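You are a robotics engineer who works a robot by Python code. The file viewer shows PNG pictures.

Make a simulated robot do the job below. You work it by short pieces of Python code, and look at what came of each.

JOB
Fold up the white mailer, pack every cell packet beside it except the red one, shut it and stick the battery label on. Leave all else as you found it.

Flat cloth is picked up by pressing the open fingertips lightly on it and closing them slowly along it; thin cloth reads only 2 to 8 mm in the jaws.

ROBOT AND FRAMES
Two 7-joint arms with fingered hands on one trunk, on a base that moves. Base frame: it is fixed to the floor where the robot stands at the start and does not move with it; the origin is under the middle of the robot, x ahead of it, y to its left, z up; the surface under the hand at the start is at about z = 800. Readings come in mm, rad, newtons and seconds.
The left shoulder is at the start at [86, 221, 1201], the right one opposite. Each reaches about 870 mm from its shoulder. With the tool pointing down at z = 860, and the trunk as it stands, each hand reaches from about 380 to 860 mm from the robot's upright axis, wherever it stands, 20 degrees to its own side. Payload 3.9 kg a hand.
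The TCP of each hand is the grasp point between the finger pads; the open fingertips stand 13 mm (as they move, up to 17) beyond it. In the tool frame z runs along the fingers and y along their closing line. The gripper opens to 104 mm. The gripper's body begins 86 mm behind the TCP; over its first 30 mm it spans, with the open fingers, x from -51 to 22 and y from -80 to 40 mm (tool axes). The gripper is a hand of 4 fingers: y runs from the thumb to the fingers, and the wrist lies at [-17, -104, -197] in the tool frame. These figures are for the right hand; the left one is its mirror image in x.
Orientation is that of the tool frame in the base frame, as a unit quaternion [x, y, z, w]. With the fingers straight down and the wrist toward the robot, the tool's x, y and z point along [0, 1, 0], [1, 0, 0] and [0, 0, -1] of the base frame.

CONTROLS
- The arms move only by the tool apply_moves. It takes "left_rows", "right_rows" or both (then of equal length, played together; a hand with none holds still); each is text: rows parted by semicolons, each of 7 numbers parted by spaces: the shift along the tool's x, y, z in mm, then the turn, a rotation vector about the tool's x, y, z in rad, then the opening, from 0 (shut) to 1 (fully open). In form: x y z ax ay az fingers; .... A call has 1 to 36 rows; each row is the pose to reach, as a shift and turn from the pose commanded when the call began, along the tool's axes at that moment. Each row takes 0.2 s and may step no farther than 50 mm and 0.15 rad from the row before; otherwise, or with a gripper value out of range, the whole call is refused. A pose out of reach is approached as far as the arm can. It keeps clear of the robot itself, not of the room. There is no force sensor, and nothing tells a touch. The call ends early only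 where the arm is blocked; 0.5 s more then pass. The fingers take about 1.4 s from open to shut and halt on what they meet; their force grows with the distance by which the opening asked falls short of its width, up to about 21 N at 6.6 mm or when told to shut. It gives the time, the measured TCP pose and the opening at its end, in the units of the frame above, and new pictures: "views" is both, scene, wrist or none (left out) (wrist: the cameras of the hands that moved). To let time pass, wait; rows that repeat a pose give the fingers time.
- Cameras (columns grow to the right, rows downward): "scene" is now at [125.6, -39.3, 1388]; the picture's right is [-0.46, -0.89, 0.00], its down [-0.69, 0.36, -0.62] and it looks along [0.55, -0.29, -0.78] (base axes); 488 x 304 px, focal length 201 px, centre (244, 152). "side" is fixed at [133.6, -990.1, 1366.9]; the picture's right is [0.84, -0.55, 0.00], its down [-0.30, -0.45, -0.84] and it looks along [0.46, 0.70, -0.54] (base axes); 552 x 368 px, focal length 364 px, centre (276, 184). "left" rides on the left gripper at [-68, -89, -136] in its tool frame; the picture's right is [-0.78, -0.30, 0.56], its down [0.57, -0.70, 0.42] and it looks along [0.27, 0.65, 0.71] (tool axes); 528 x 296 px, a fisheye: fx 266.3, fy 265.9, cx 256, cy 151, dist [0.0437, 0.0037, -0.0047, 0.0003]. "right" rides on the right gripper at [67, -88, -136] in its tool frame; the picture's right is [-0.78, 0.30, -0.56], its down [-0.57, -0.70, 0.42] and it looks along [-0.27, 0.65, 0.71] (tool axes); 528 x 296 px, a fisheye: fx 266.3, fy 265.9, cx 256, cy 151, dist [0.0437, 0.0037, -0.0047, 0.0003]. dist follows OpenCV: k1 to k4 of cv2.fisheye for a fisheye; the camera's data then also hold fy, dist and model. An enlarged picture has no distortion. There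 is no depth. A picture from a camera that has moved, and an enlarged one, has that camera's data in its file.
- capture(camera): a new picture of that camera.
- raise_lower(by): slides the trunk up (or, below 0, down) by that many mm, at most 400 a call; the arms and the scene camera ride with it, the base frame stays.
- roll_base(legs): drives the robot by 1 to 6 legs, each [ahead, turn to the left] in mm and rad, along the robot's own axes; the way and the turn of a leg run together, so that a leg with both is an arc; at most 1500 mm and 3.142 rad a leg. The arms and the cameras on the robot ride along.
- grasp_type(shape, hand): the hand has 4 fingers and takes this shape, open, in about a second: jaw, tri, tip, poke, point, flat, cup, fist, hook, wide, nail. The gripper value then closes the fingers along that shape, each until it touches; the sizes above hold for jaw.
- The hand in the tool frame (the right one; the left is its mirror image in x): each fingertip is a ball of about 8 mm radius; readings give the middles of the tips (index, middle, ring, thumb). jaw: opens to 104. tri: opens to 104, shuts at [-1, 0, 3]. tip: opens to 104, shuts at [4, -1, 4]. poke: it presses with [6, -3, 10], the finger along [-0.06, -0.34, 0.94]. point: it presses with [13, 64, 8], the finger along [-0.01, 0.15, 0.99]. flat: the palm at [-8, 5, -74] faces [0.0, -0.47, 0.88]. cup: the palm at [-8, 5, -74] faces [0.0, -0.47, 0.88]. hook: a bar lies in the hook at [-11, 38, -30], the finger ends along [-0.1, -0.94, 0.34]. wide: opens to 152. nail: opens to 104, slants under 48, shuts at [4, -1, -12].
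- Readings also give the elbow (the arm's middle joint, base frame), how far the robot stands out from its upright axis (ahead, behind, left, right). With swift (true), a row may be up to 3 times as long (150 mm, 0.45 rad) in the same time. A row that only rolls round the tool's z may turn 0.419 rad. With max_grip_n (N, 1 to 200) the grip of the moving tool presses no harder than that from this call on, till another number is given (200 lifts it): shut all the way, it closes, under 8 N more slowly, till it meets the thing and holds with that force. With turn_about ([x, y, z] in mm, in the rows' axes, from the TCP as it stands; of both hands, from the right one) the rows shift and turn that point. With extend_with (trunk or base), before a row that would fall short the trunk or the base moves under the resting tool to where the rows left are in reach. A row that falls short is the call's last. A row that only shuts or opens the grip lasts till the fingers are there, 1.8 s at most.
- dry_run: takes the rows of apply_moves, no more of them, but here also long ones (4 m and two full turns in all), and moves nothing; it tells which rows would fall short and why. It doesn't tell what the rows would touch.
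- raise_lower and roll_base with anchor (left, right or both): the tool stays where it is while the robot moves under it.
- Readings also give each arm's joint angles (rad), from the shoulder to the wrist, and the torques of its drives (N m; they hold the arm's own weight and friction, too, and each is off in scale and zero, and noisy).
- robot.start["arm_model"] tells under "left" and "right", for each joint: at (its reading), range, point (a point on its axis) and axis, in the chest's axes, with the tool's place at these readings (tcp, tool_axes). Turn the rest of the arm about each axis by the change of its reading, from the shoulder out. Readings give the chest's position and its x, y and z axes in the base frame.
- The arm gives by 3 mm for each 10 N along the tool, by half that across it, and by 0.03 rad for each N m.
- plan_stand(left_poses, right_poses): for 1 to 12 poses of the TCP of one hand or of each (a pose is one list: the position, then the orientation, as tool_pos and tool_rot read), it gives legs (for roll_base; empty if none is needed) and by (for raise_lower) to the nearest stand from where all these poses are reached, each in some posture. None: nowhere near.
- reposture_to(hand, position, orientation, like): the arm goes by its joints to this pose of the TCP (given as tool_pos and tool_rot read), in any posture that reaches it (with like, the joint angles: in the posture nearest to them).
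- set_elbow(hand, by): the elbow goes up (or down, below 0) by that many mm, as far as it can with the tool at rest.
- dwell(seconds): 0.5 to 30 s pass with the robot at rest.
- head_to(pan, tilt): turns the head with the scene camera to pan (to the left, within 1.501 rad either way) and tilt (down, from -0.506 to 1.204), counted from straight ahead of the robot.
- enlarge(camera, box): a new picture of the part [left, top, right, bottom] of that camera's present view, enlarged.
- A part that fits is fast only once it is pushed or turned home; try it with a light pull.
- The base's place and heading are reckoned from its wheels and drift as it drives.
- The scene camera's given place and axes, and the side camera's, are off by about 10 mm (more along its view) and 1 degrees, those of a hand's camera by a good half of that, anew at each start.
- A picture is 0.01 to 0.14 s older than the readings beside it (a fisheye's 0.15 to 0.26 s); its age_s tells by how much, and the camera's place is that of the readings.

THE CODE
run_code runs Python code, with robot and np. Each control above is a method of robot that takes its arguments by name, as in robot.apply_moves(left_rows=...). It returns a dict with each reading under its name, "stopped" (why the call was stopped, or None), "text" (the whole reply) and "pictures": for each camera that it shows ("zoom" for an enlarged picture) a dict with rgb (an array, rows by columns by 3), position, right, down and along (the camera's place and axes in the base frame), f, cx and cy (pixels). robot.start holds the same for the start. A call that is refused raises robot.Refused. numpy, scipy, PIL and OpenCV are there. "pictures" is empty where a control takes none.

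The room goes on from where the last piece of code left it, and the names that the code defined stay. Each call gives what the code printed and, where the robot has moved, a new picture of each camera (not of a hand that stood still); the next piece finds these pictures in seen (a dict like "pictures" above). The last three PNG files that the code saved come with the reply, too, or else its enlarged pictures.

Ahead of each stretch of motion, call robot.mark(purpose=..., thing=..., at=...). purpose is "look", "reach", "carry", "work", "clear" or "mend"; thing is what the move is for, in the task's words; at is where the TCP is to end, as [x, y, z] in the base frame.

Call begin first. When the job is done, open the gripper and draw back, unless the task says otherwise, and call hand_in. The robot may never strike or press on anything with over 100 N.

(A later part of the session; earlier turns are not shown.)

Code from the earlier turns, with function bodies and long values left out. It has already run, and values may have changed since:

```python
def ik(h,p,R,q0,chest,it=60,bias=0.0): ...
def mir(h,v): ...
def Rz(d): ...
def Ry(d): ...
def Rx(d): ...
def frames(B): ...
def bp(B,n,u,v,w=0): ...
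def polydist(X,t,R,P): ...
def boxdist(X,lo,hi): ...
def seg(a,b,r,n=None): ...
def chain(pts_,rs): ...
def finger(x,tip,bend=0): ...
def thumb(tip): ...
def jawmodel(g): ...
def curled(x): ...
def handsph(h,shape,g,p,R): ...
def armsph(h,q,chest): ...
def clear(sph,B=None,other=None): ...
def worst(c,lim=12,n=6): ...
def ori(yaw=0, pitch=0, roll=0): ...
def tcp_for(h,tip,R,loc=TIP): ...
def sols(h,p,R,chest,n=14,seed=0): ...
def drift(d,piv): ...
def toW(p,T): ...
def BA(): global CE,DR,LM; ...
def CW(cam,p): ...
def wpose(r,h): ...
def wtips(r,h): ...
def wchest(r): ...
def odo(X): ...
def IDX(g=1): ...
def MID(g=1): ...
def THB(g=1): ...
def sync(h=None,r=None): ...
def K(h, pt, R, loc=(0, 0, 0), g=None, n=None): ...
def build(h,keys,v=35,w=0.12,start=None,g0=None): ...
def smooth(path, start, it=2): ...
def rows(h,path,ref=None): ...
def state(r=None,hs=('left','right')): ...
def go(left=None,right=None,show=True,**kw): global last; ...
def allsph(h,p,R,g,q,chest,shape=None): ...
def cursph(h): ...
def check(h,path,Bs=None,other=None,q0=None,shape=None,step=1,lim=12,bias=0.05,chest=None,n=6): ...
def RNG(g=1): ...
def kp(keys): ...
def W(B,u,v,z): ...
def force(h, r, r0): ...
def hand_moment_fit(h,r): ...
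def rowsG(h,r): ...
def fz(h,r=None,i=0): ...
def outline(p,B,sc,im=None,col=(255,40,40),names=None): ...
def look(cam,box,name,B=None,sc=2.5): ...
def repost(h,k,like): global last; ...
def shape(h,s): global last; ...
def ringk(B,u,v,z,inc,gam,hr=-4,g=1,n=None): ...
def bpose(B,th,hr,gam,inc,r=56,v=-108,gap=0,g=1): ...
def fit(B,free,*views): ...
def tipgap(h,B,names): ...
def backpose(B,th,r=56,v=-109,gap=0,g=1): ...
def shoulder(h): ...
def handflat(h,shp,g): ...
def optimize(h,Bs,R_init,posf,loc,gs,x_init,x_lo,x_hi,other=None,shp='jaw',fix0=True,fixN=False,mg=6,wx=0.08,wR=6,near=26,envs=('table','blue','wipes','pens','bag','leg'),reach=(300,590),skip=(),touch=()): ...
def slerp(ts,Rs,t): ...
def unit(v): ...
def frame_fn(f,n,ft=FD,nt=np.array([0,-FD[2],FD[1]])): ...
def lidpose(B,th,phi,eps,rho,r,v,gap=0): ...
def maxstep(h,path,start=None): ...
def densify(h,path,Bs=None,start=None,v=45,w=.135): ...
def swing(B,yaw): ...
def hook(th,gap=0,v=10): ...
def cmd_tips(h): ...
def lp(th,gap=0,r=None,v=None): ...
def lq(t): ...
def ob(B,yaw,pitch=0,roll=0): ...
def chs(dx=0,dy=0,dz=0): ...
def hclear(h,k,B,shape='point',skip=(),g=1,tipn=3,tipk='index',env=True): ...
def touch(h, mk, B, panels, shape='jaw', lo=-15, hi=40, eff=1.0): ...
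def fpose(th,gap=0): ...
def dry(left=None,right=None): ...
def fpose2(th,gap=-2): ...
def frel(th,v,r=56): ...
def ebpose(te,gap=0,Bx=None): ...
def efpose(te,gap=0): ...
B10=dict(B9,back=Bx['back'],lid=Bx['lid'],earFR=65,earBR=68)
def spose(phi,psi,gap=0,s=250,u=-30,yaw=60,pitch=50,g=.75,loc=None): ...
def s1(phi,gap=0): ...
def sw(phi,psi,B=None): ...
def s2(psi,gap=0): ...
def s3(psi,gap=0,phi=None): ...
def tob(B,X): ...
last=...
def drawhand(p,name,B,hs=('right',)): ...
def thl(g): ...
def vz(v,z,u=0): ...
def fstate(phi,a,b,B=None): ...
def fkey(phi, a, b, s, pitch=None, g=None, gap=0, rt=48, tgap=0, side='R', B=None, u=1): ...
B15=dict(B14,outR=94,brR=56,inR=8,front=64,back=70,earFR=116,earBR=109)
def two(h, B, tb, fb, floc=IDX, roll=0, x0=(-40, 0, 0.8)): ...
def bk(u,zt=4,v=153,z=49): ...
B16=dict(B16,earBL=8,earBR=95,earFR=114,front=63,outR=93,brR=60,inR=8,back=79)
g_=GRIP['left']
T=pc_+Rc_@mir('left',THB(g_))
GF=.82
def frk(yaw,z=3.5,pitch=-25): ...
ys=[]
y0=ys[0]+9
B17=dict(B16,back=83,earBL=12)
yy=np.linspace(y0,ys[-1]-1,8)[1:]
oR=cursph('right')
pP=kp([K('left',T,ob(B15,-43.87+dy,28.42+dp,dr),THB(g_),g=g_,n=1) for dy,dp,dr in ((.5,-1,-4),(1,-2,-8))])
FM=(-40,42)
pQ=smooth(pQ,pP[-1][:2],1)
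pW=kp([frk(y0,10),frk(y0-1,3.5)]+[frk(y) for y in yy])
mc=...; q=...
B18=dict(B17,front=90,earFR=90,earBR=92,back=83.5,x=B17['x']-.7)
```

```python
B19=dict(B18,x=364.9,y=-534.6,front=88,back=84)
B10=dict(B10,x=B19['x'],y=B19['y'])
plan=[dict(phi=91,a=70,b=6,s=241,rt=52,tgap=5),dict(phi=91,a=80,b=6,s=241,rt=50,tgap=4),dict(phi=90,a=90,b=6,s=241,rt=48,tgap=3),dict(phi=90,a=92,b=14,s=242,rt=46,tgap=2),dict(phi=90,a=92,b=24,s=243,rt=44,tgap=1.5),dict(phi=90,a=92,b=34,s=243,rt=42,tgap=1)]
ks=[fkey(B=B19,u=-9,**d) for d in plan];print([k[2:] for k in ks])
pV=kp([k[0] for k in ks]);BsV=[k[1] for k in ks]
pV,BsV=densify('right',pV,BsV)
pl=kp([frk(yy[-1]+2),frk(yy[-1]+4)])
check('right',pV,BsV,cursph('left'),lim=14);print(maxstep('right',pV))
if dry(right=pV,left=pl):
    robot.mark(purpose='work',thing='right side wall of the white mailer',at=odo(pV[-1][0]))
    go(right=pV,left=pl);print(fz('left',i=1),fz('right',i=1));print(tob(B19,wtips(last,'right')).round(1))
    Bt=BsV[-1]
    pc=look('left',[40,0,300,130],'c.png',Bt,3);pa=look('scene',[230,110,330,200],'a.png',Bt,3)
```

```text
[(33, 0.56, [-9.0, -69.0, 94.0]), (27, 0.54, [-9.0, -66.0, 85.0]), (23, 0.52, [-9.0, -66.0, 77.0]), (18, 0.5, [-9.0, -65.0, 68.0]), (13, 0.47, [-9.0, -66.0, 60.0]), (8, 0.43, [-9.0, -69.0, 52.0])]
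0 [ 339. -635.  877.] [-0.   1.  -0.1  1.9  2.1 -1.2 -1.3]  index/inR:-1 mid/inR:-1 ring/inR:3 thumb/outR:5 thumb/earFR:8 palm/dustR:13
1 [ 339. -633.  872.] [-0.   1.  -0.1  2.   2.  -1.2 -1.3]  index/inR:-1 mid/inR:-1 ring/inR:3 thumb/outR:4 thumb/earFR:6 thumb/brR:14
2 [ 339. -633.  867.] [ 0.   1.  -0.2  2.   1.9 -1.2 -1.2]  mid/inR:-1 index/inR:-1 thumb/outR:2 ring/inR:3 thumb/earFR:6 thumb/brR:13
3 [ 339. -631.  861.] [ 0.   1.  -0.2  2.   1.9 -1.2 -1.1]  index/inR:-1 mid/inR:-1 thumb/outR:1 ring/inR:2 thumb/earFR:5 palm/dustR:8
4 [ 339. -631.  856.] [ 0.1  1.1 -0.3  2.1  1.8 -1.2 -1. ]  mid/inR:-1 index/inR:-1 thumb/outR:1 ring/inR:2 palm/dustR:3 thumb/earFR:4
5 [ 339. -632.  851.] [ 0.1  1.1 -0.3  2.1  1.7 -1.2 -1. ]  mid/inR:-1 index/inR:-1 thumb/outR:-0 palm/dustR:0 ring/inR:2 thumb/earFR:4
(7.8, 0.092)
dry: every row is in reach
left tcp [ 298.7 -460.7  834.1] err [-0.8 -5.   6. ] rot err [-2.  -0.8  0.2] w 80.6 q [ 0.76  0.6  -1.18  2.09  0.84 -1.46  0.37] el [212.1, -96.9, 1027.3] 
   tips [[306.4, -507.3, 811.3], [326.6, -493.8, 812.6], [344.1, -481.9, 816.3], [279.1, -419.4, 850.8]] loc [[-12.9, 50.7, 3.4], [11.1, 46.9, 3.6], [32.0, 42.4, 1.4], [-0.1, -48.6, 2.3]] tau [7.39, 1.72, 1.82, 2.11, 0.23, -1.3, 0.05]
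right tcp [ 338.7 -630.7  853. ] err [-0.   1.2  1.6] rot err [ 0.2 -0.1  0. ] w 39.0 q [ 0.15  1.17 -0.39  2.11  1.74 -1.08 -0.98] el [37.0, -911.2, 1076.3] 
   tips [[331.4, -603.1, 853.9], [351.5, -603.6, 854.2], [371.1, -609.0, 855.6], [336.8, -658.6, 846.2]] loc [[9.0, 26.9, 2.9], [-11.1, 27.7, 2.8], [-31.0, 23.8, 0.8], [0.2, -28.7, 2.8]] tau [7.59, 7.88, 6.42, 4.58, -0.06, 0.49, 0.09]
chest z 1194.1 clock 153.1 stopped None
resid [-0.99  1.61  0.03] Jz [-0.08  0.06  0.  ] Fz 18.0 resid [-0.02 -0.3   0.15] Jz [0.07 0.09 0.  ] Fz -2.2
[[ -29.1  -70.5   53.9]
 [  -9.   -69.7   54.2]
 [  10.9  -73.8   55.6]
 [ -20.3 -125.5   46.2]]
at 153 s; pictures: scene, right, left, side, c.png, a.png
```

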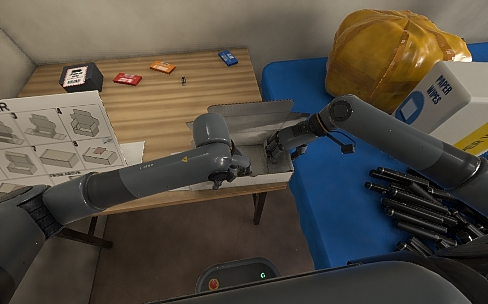

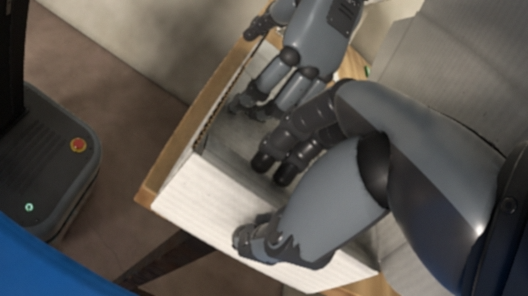

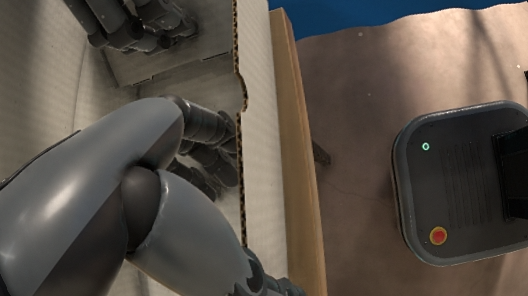

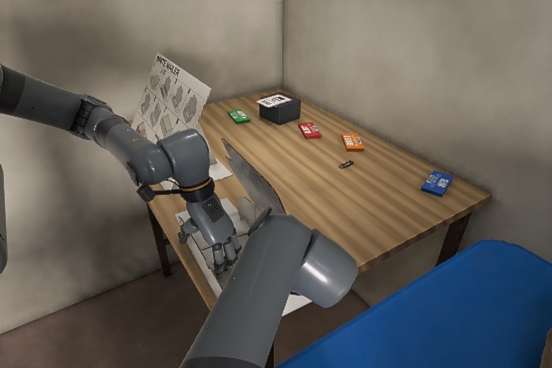

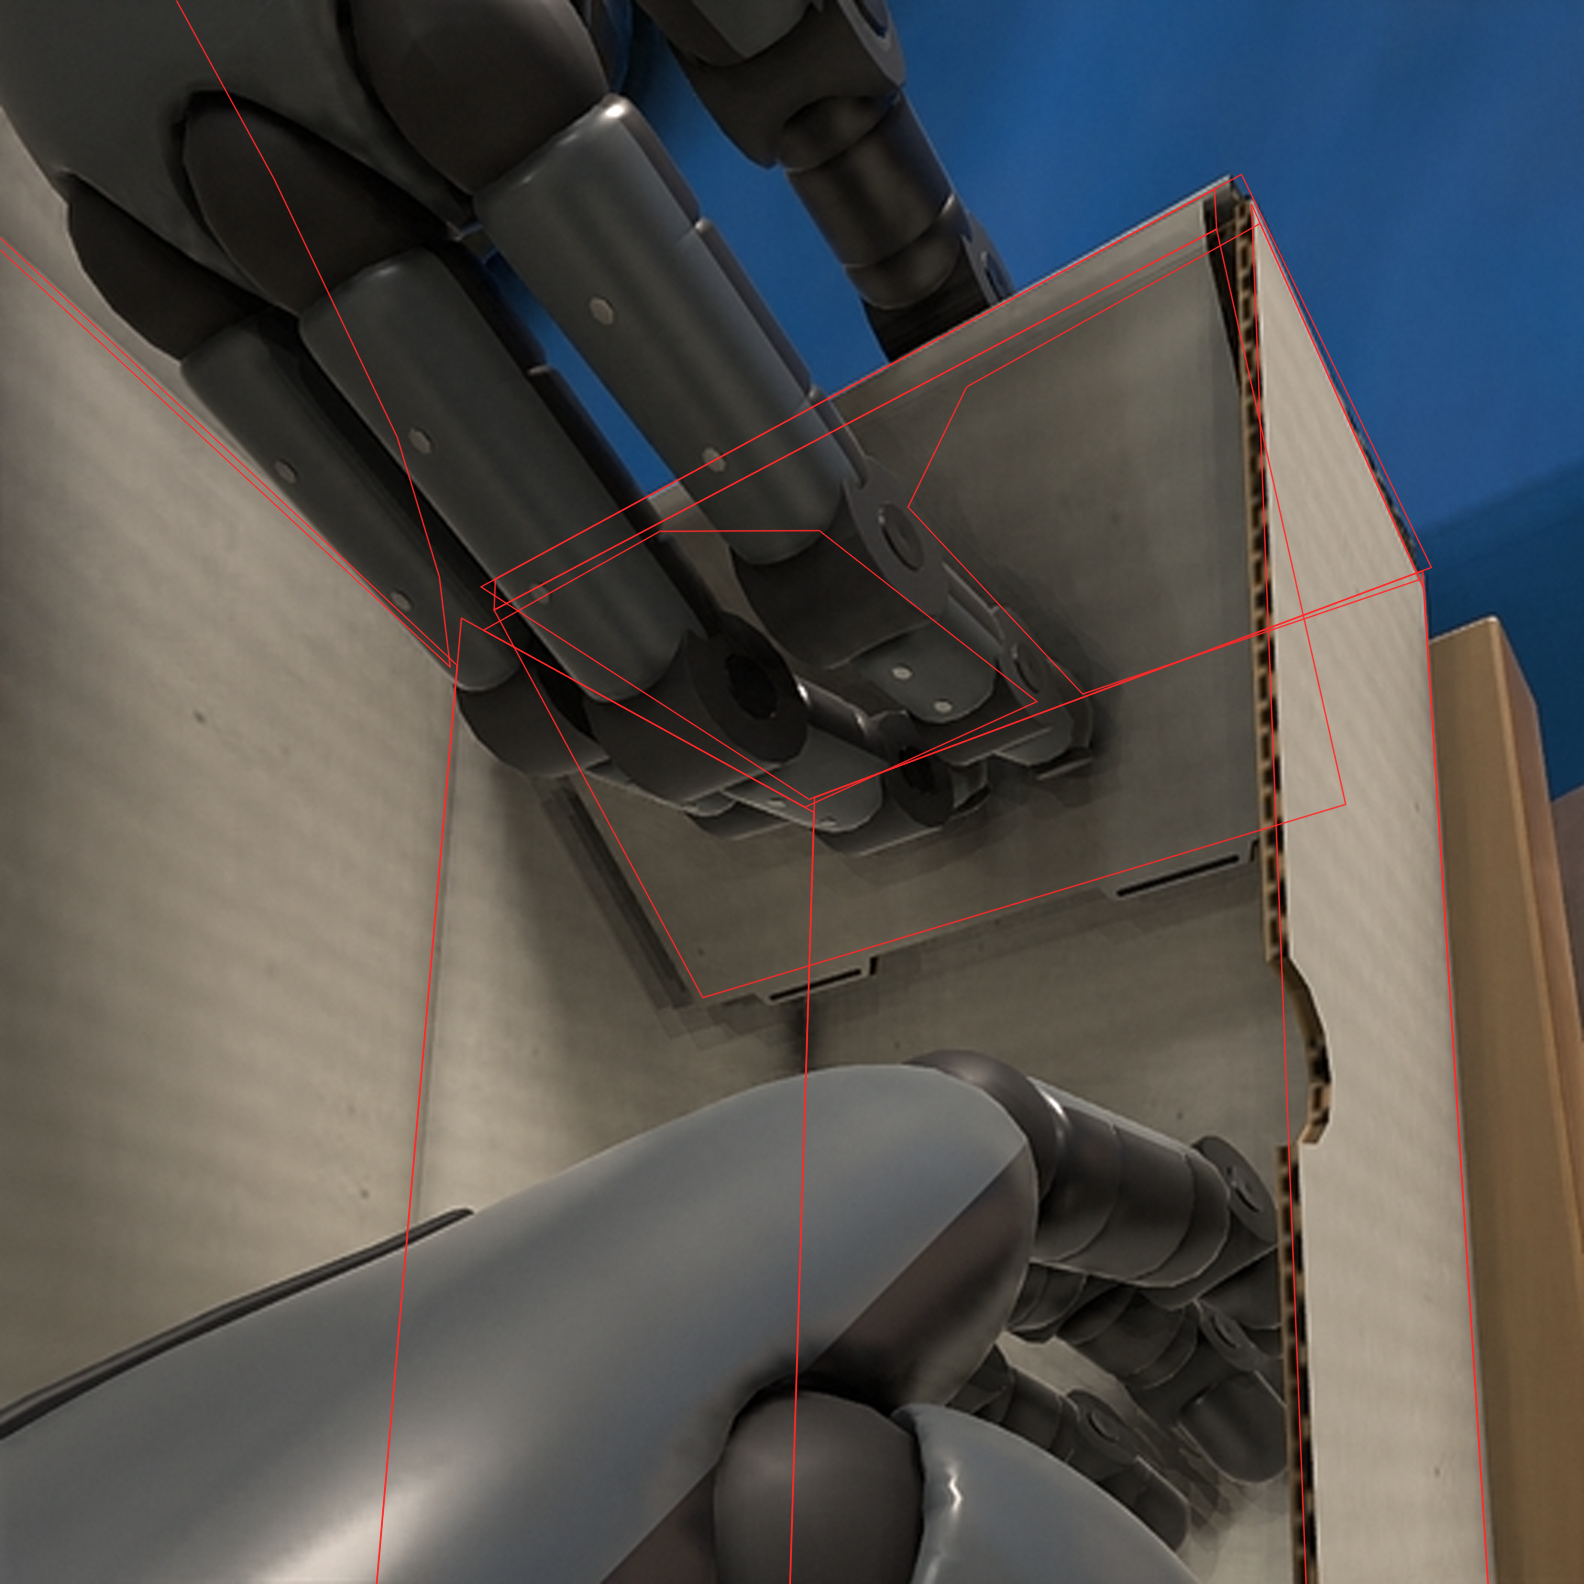

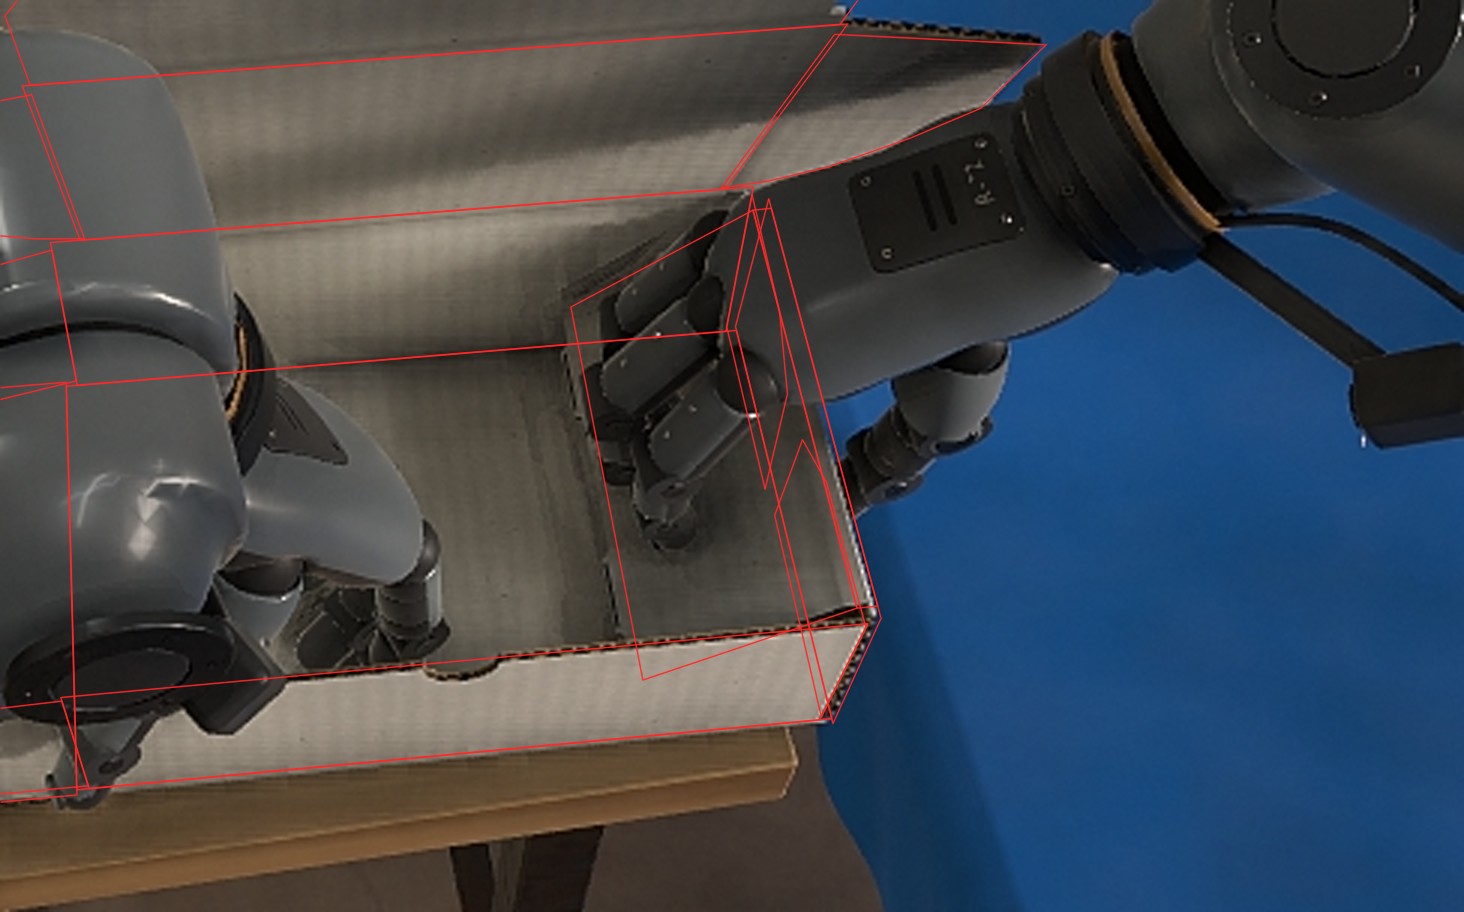

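```python
plan=[dict(phi=90.5,a=92,b=46,s=242,rt=39,tgap=.5),dict(phi=90.5,a=92,b=58,s=241,rt=35,tgap=0),dict(phi=90.5,a=92,b=69,s=240,rt=31,tgap=0),dict(phi=90.5,a=91,b=80,s=239,rt=28,tgap=0),dict(phi=90.5,a=90,b=90,s=238,rt=28,tgap=0)]
ks=[fkey(B=B19,u=-9,**d) for d in plan];print([k[2:] for k in ks])
pV=kp([k[0] for k in ks]);BsV=[k[1] for k in ks]
pV=pV+[(pV[-1][0],pV[-1][1],0.)]
print(tob(B19,pV[-1][0]),maxstep('right',pV))
if dry(right=pV):
    robot.mark(purpose='work',thing='right side wall of the white mailer',at=odo(pV[-1][0]))
    go(right=pV);print(fz('left',i=1),fz('right',i=1));print(tob(B19,wtips(last,'right')).round(1))
    print([l for l in last['text'].split('\n') if not l.startswith(('left','right'))])
    Bt=BsV[-1]
    pc=look('left',[90,0,260,110],'c.png',None,3);pa=look('scene',[240,120,320,195],'a.png',Bt,3);pd=look('right',[100,130,400,296],'b.png',None,3)
```

```text
[(3, 0.36, [-9.0, -74.0, 44.0]), (1, 0.28, [-9.0, -81.0, 37.0]), (1, 0.21, [-9.0, -89.0, 33.0]), (2, 0.14, [-9.0, -96.0, 31.0]), (1, 0.07, [-9.0, -103.0, 30.0])]
[ -20.   -114.89   33.53] (6.1, 0.083)
dry: every row is in reach
right tcp [ 336.7 -642.5  835.6] err [-1.1  5.5  2.1] rot err [ 0.1 -0.2  0.1] w 22.4 q [ 0.19  1.18 -0.47  2.12  1.63 -1.09 -0.92] el [42.4, -910.9, 1079.3] 
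   tips [[329.6, -623.0, 832.2], [349.7, -624.3, 833.5], [369.4, -625.6, 836.3], [336.1, -656.0, 833.6]] loc [[8.2, 19.0, 3.8], [-11.9, 18.9, 2.6], [-31.7, 18.8, -0.2], [-0.3, -13.6, 1.7]] tau [5.68, 9.77, 5.56, 1.91, -1.04, -0.26, -0.06]
chest z 1193.9 clock 155.3 stopped None
resid [-0.92  1.59  0.05] Jz [-0.08  0.06  0.  ] Fz 17.4 resid [0.82 0.41 0.27] Jz [0.04 0.07 0.  ] Fz 8.9
[[ -29.7  -90.4   32.2]
 [  -9.6  -90.5   33.5]
 [  10.2  -90.6   36.3]
 [ -21.1 -123.    33.6]]
['clock: 155.3', 'trunk travel left (down, up): [-647.0, 293.0]', 'robot x, y, heading: [-86.3, -428.6, -0.017]', 'stands out: [490.0, 235.0, 400.0, 561.0]', 'chest position: [-87.3, -428.0, 1193.9]', 'chest axes: [[0.9999, -0.0172, 0.0016], [0.0172, 0.9999, -0.0006], [-0.0015, 0.0006, 1.0]]', 'head pan, tilt: [-0.152, 1.002]']
at 155 s; pictures: scene, right, side, c.png, a.png, b.png
```

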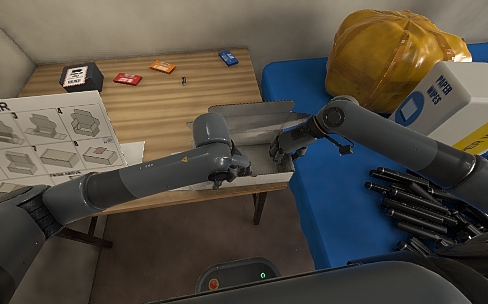

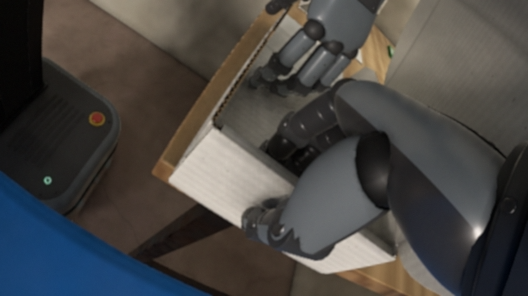

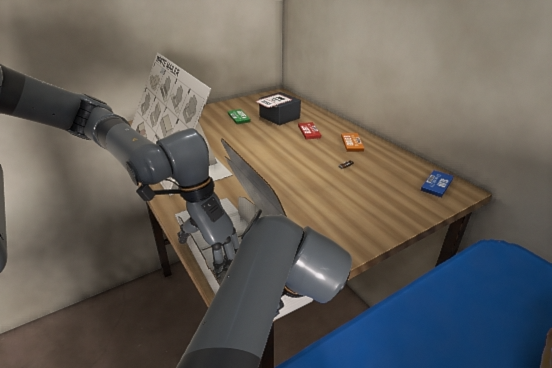

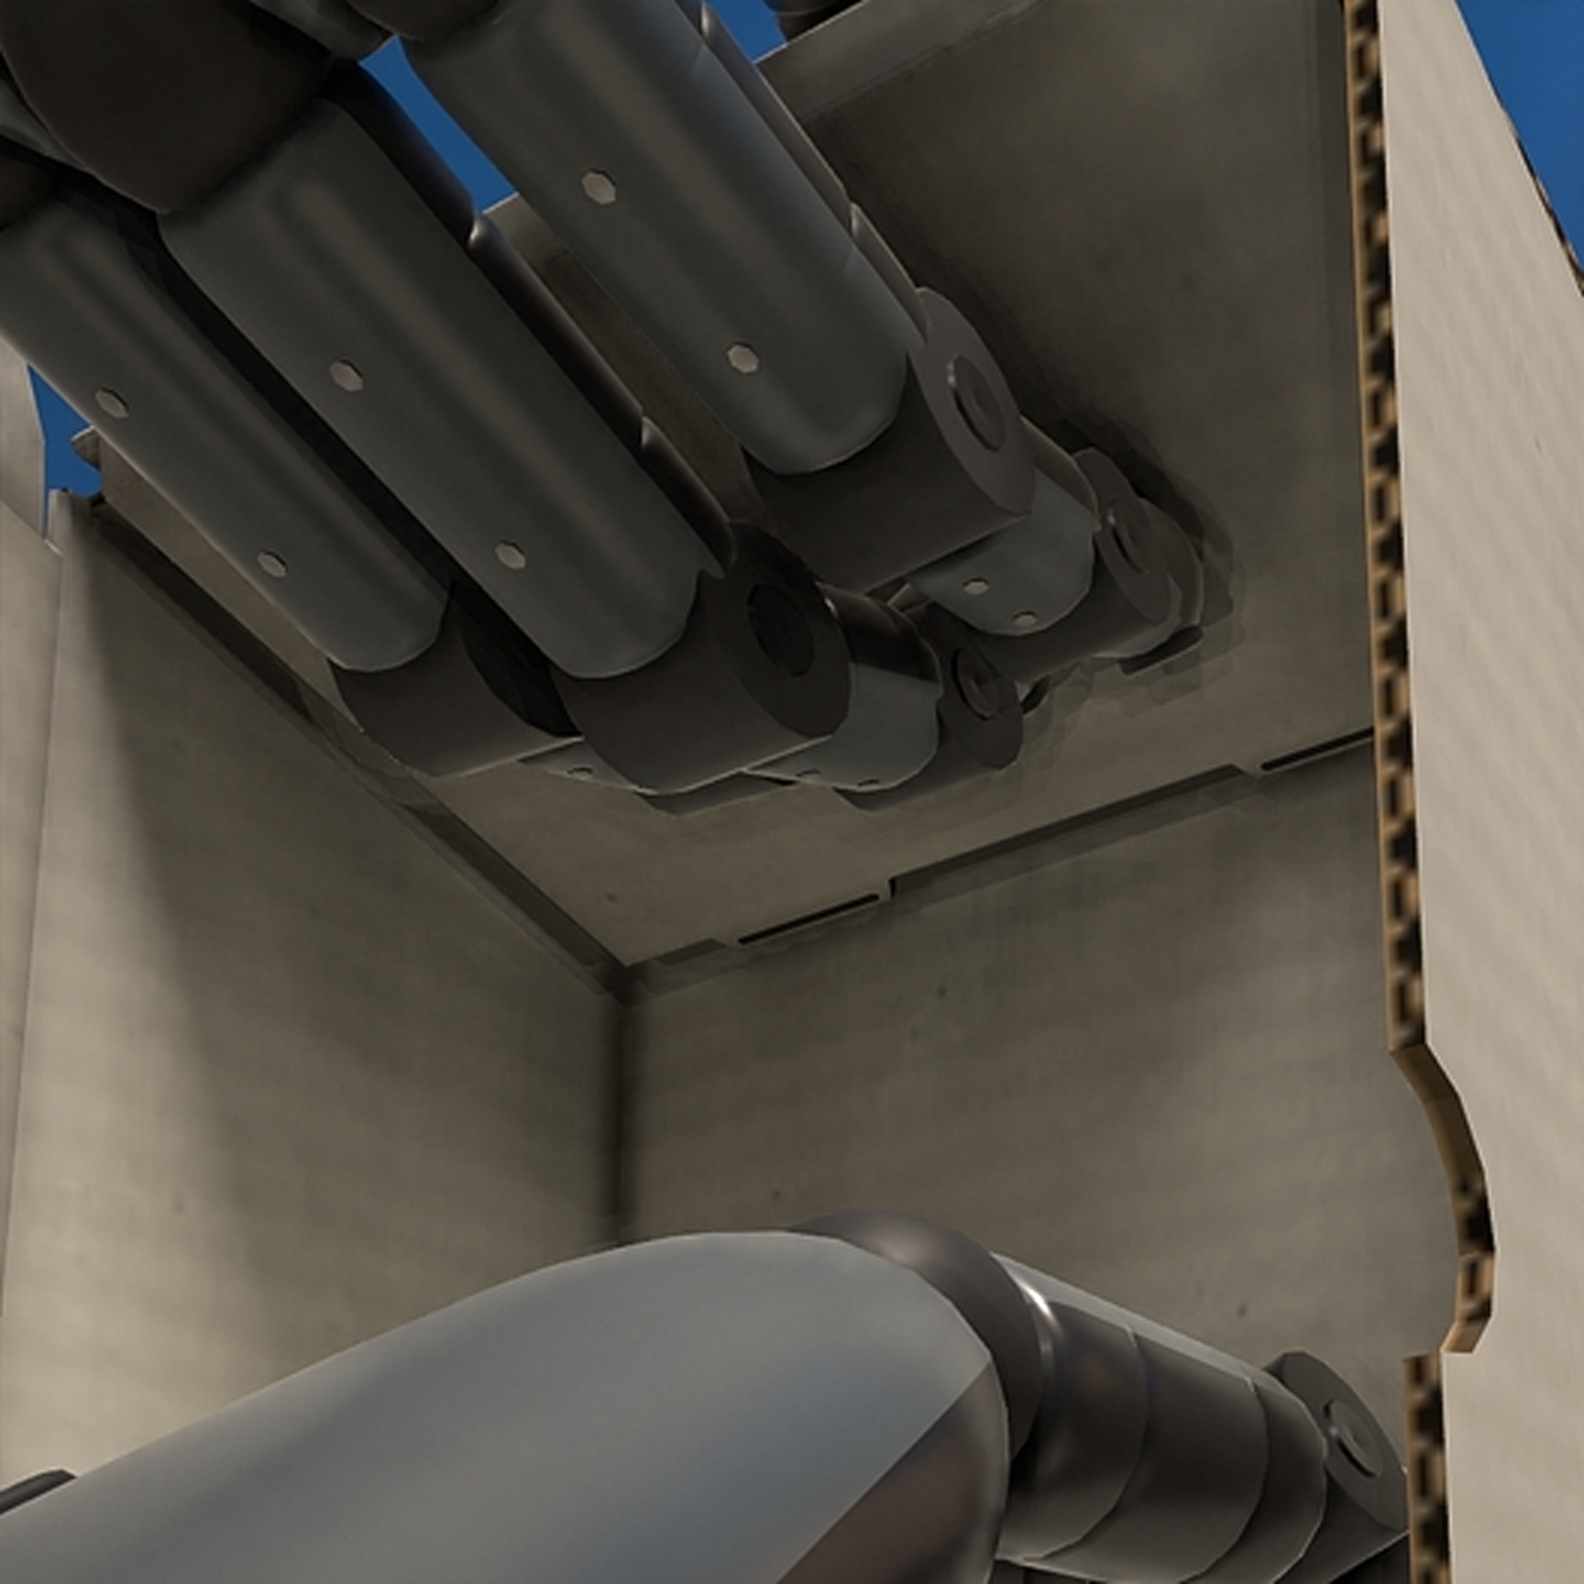

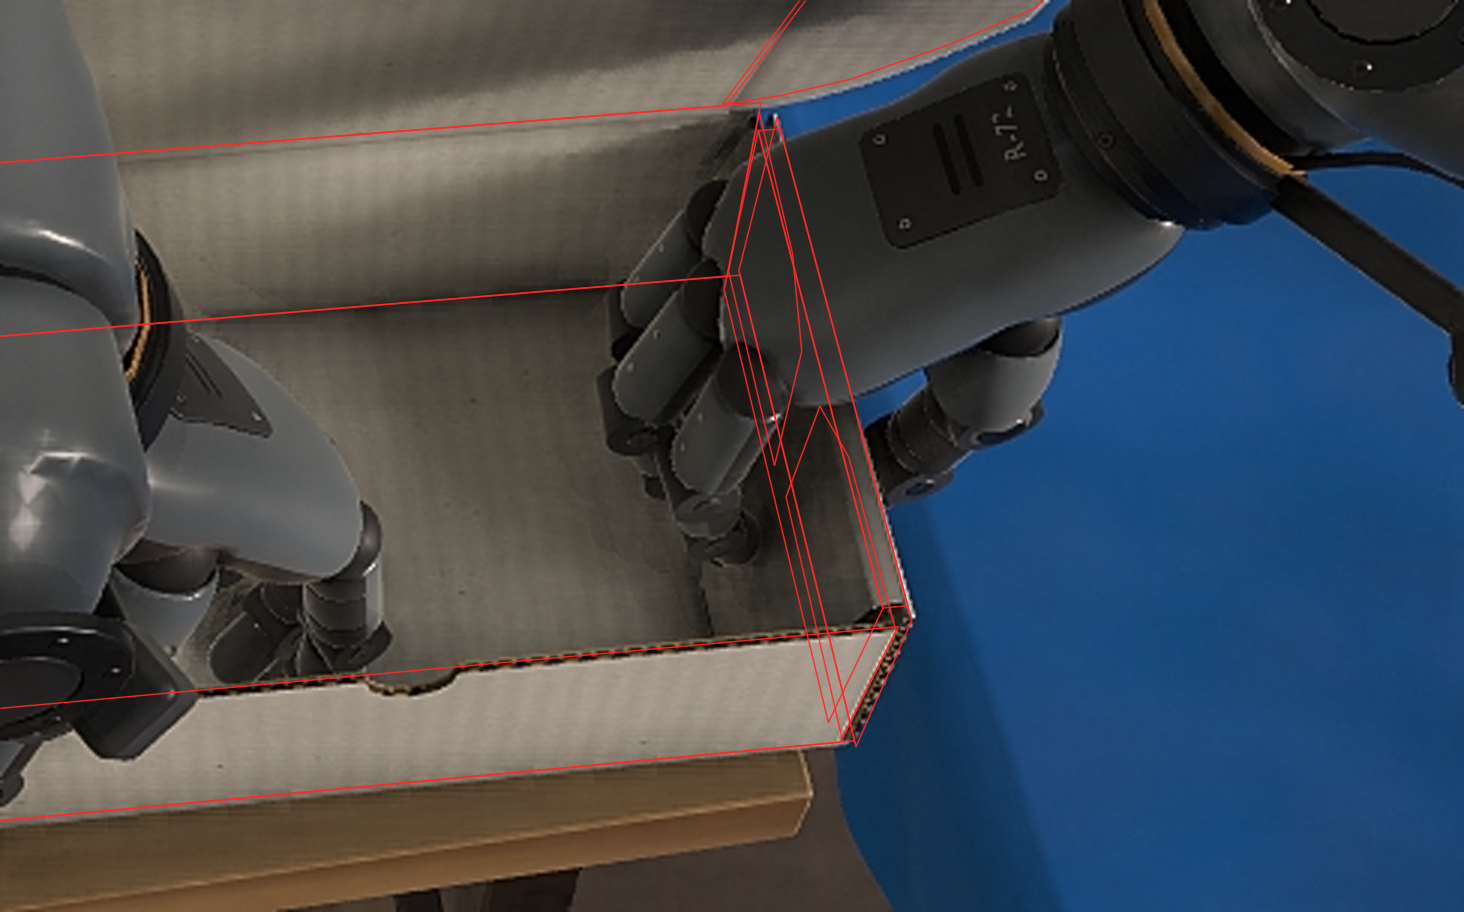

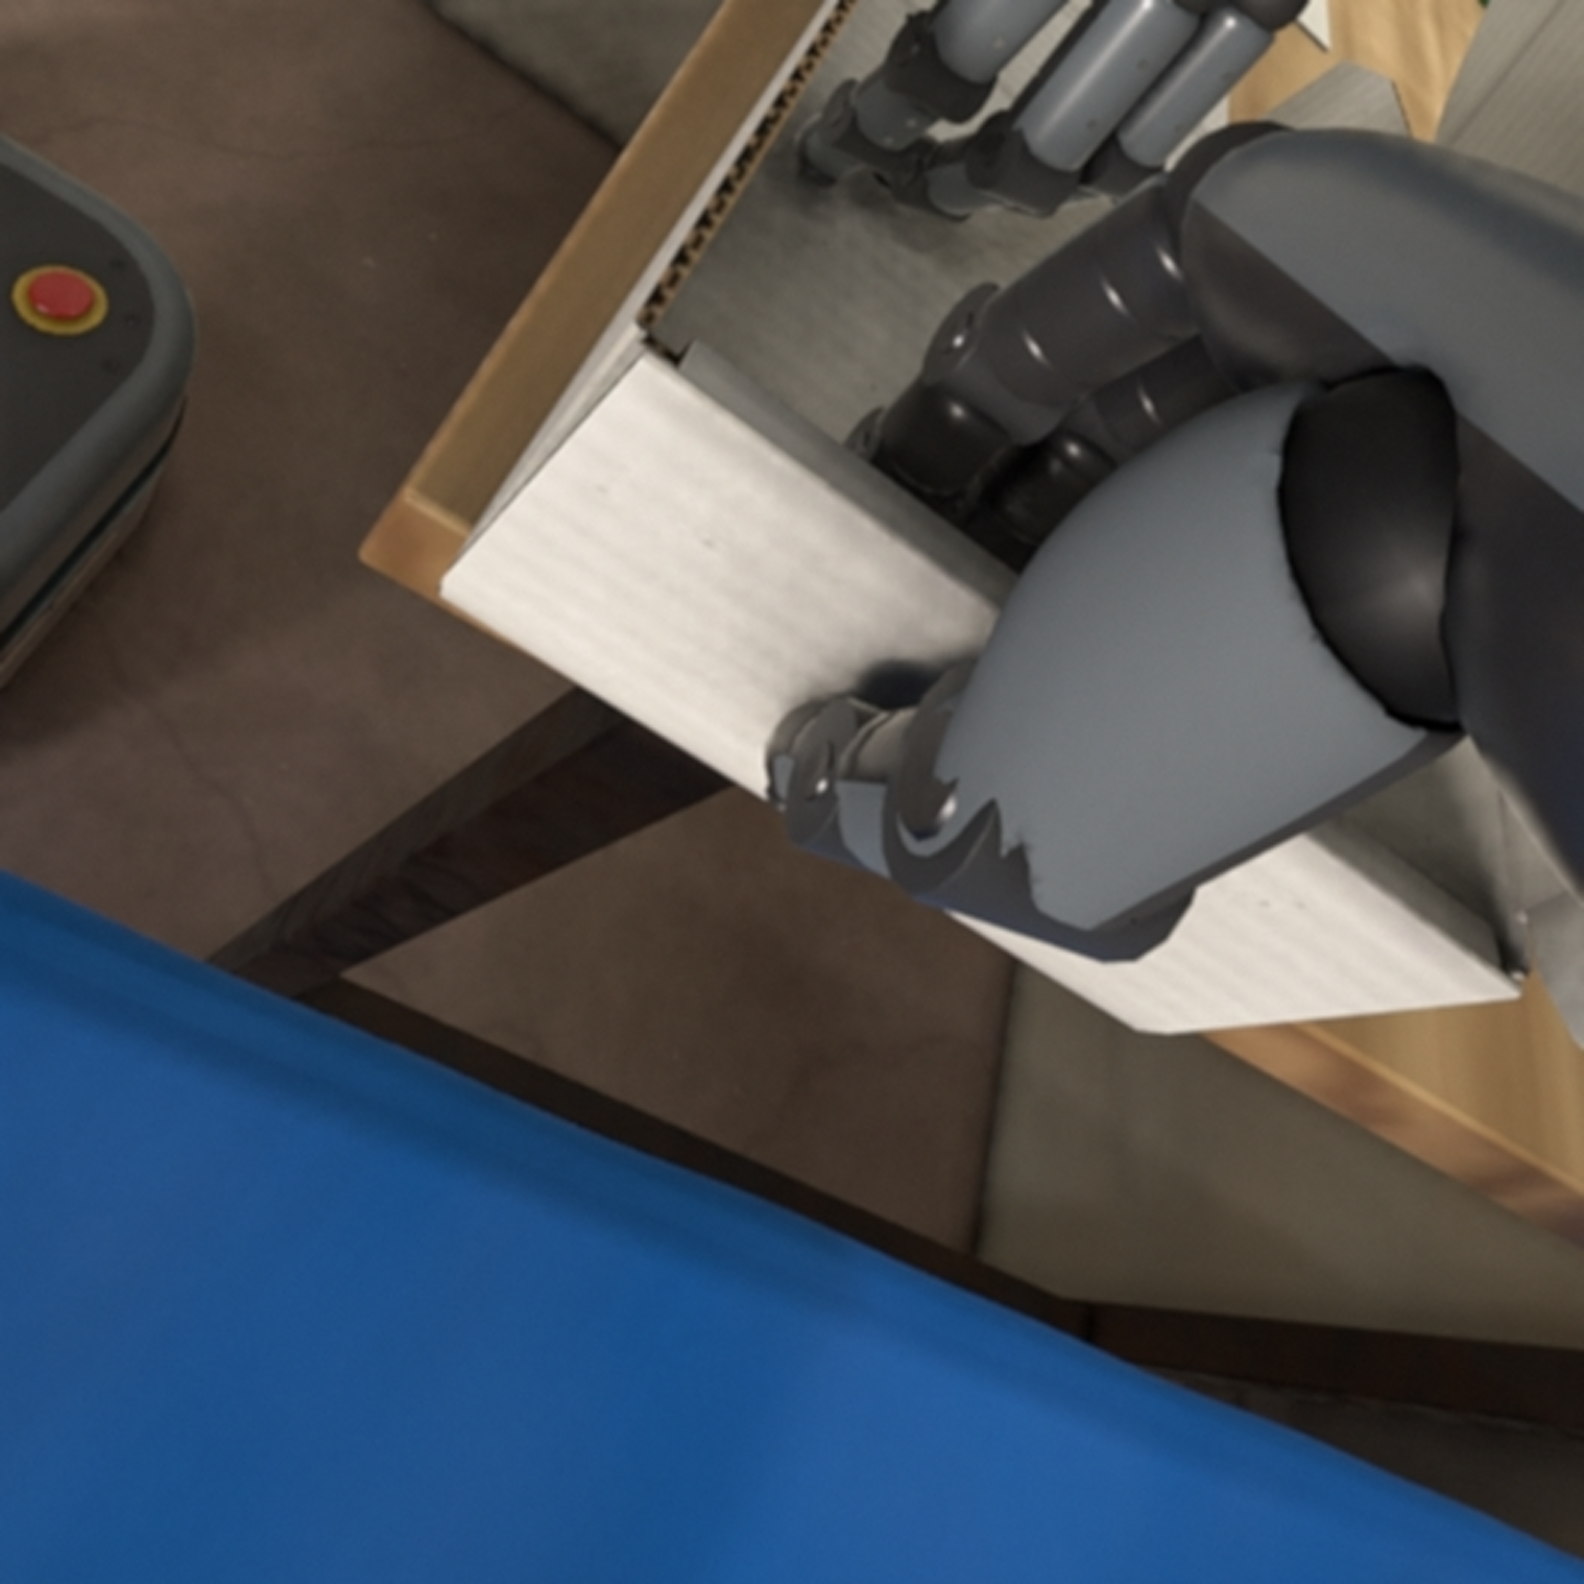

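```python
Bt=dict(B19,outR=91,brR=110,inR=50)
pa=look('scene',[275,162,301,186],'a.png',None,3);pd=look('right',[190,105,260,165],'b.png',None,3);pc=look('left',[185,0,275,60],'c.png',None,3)
```

```text
at 155 s; pictures: a.png, b.png, c.png
```

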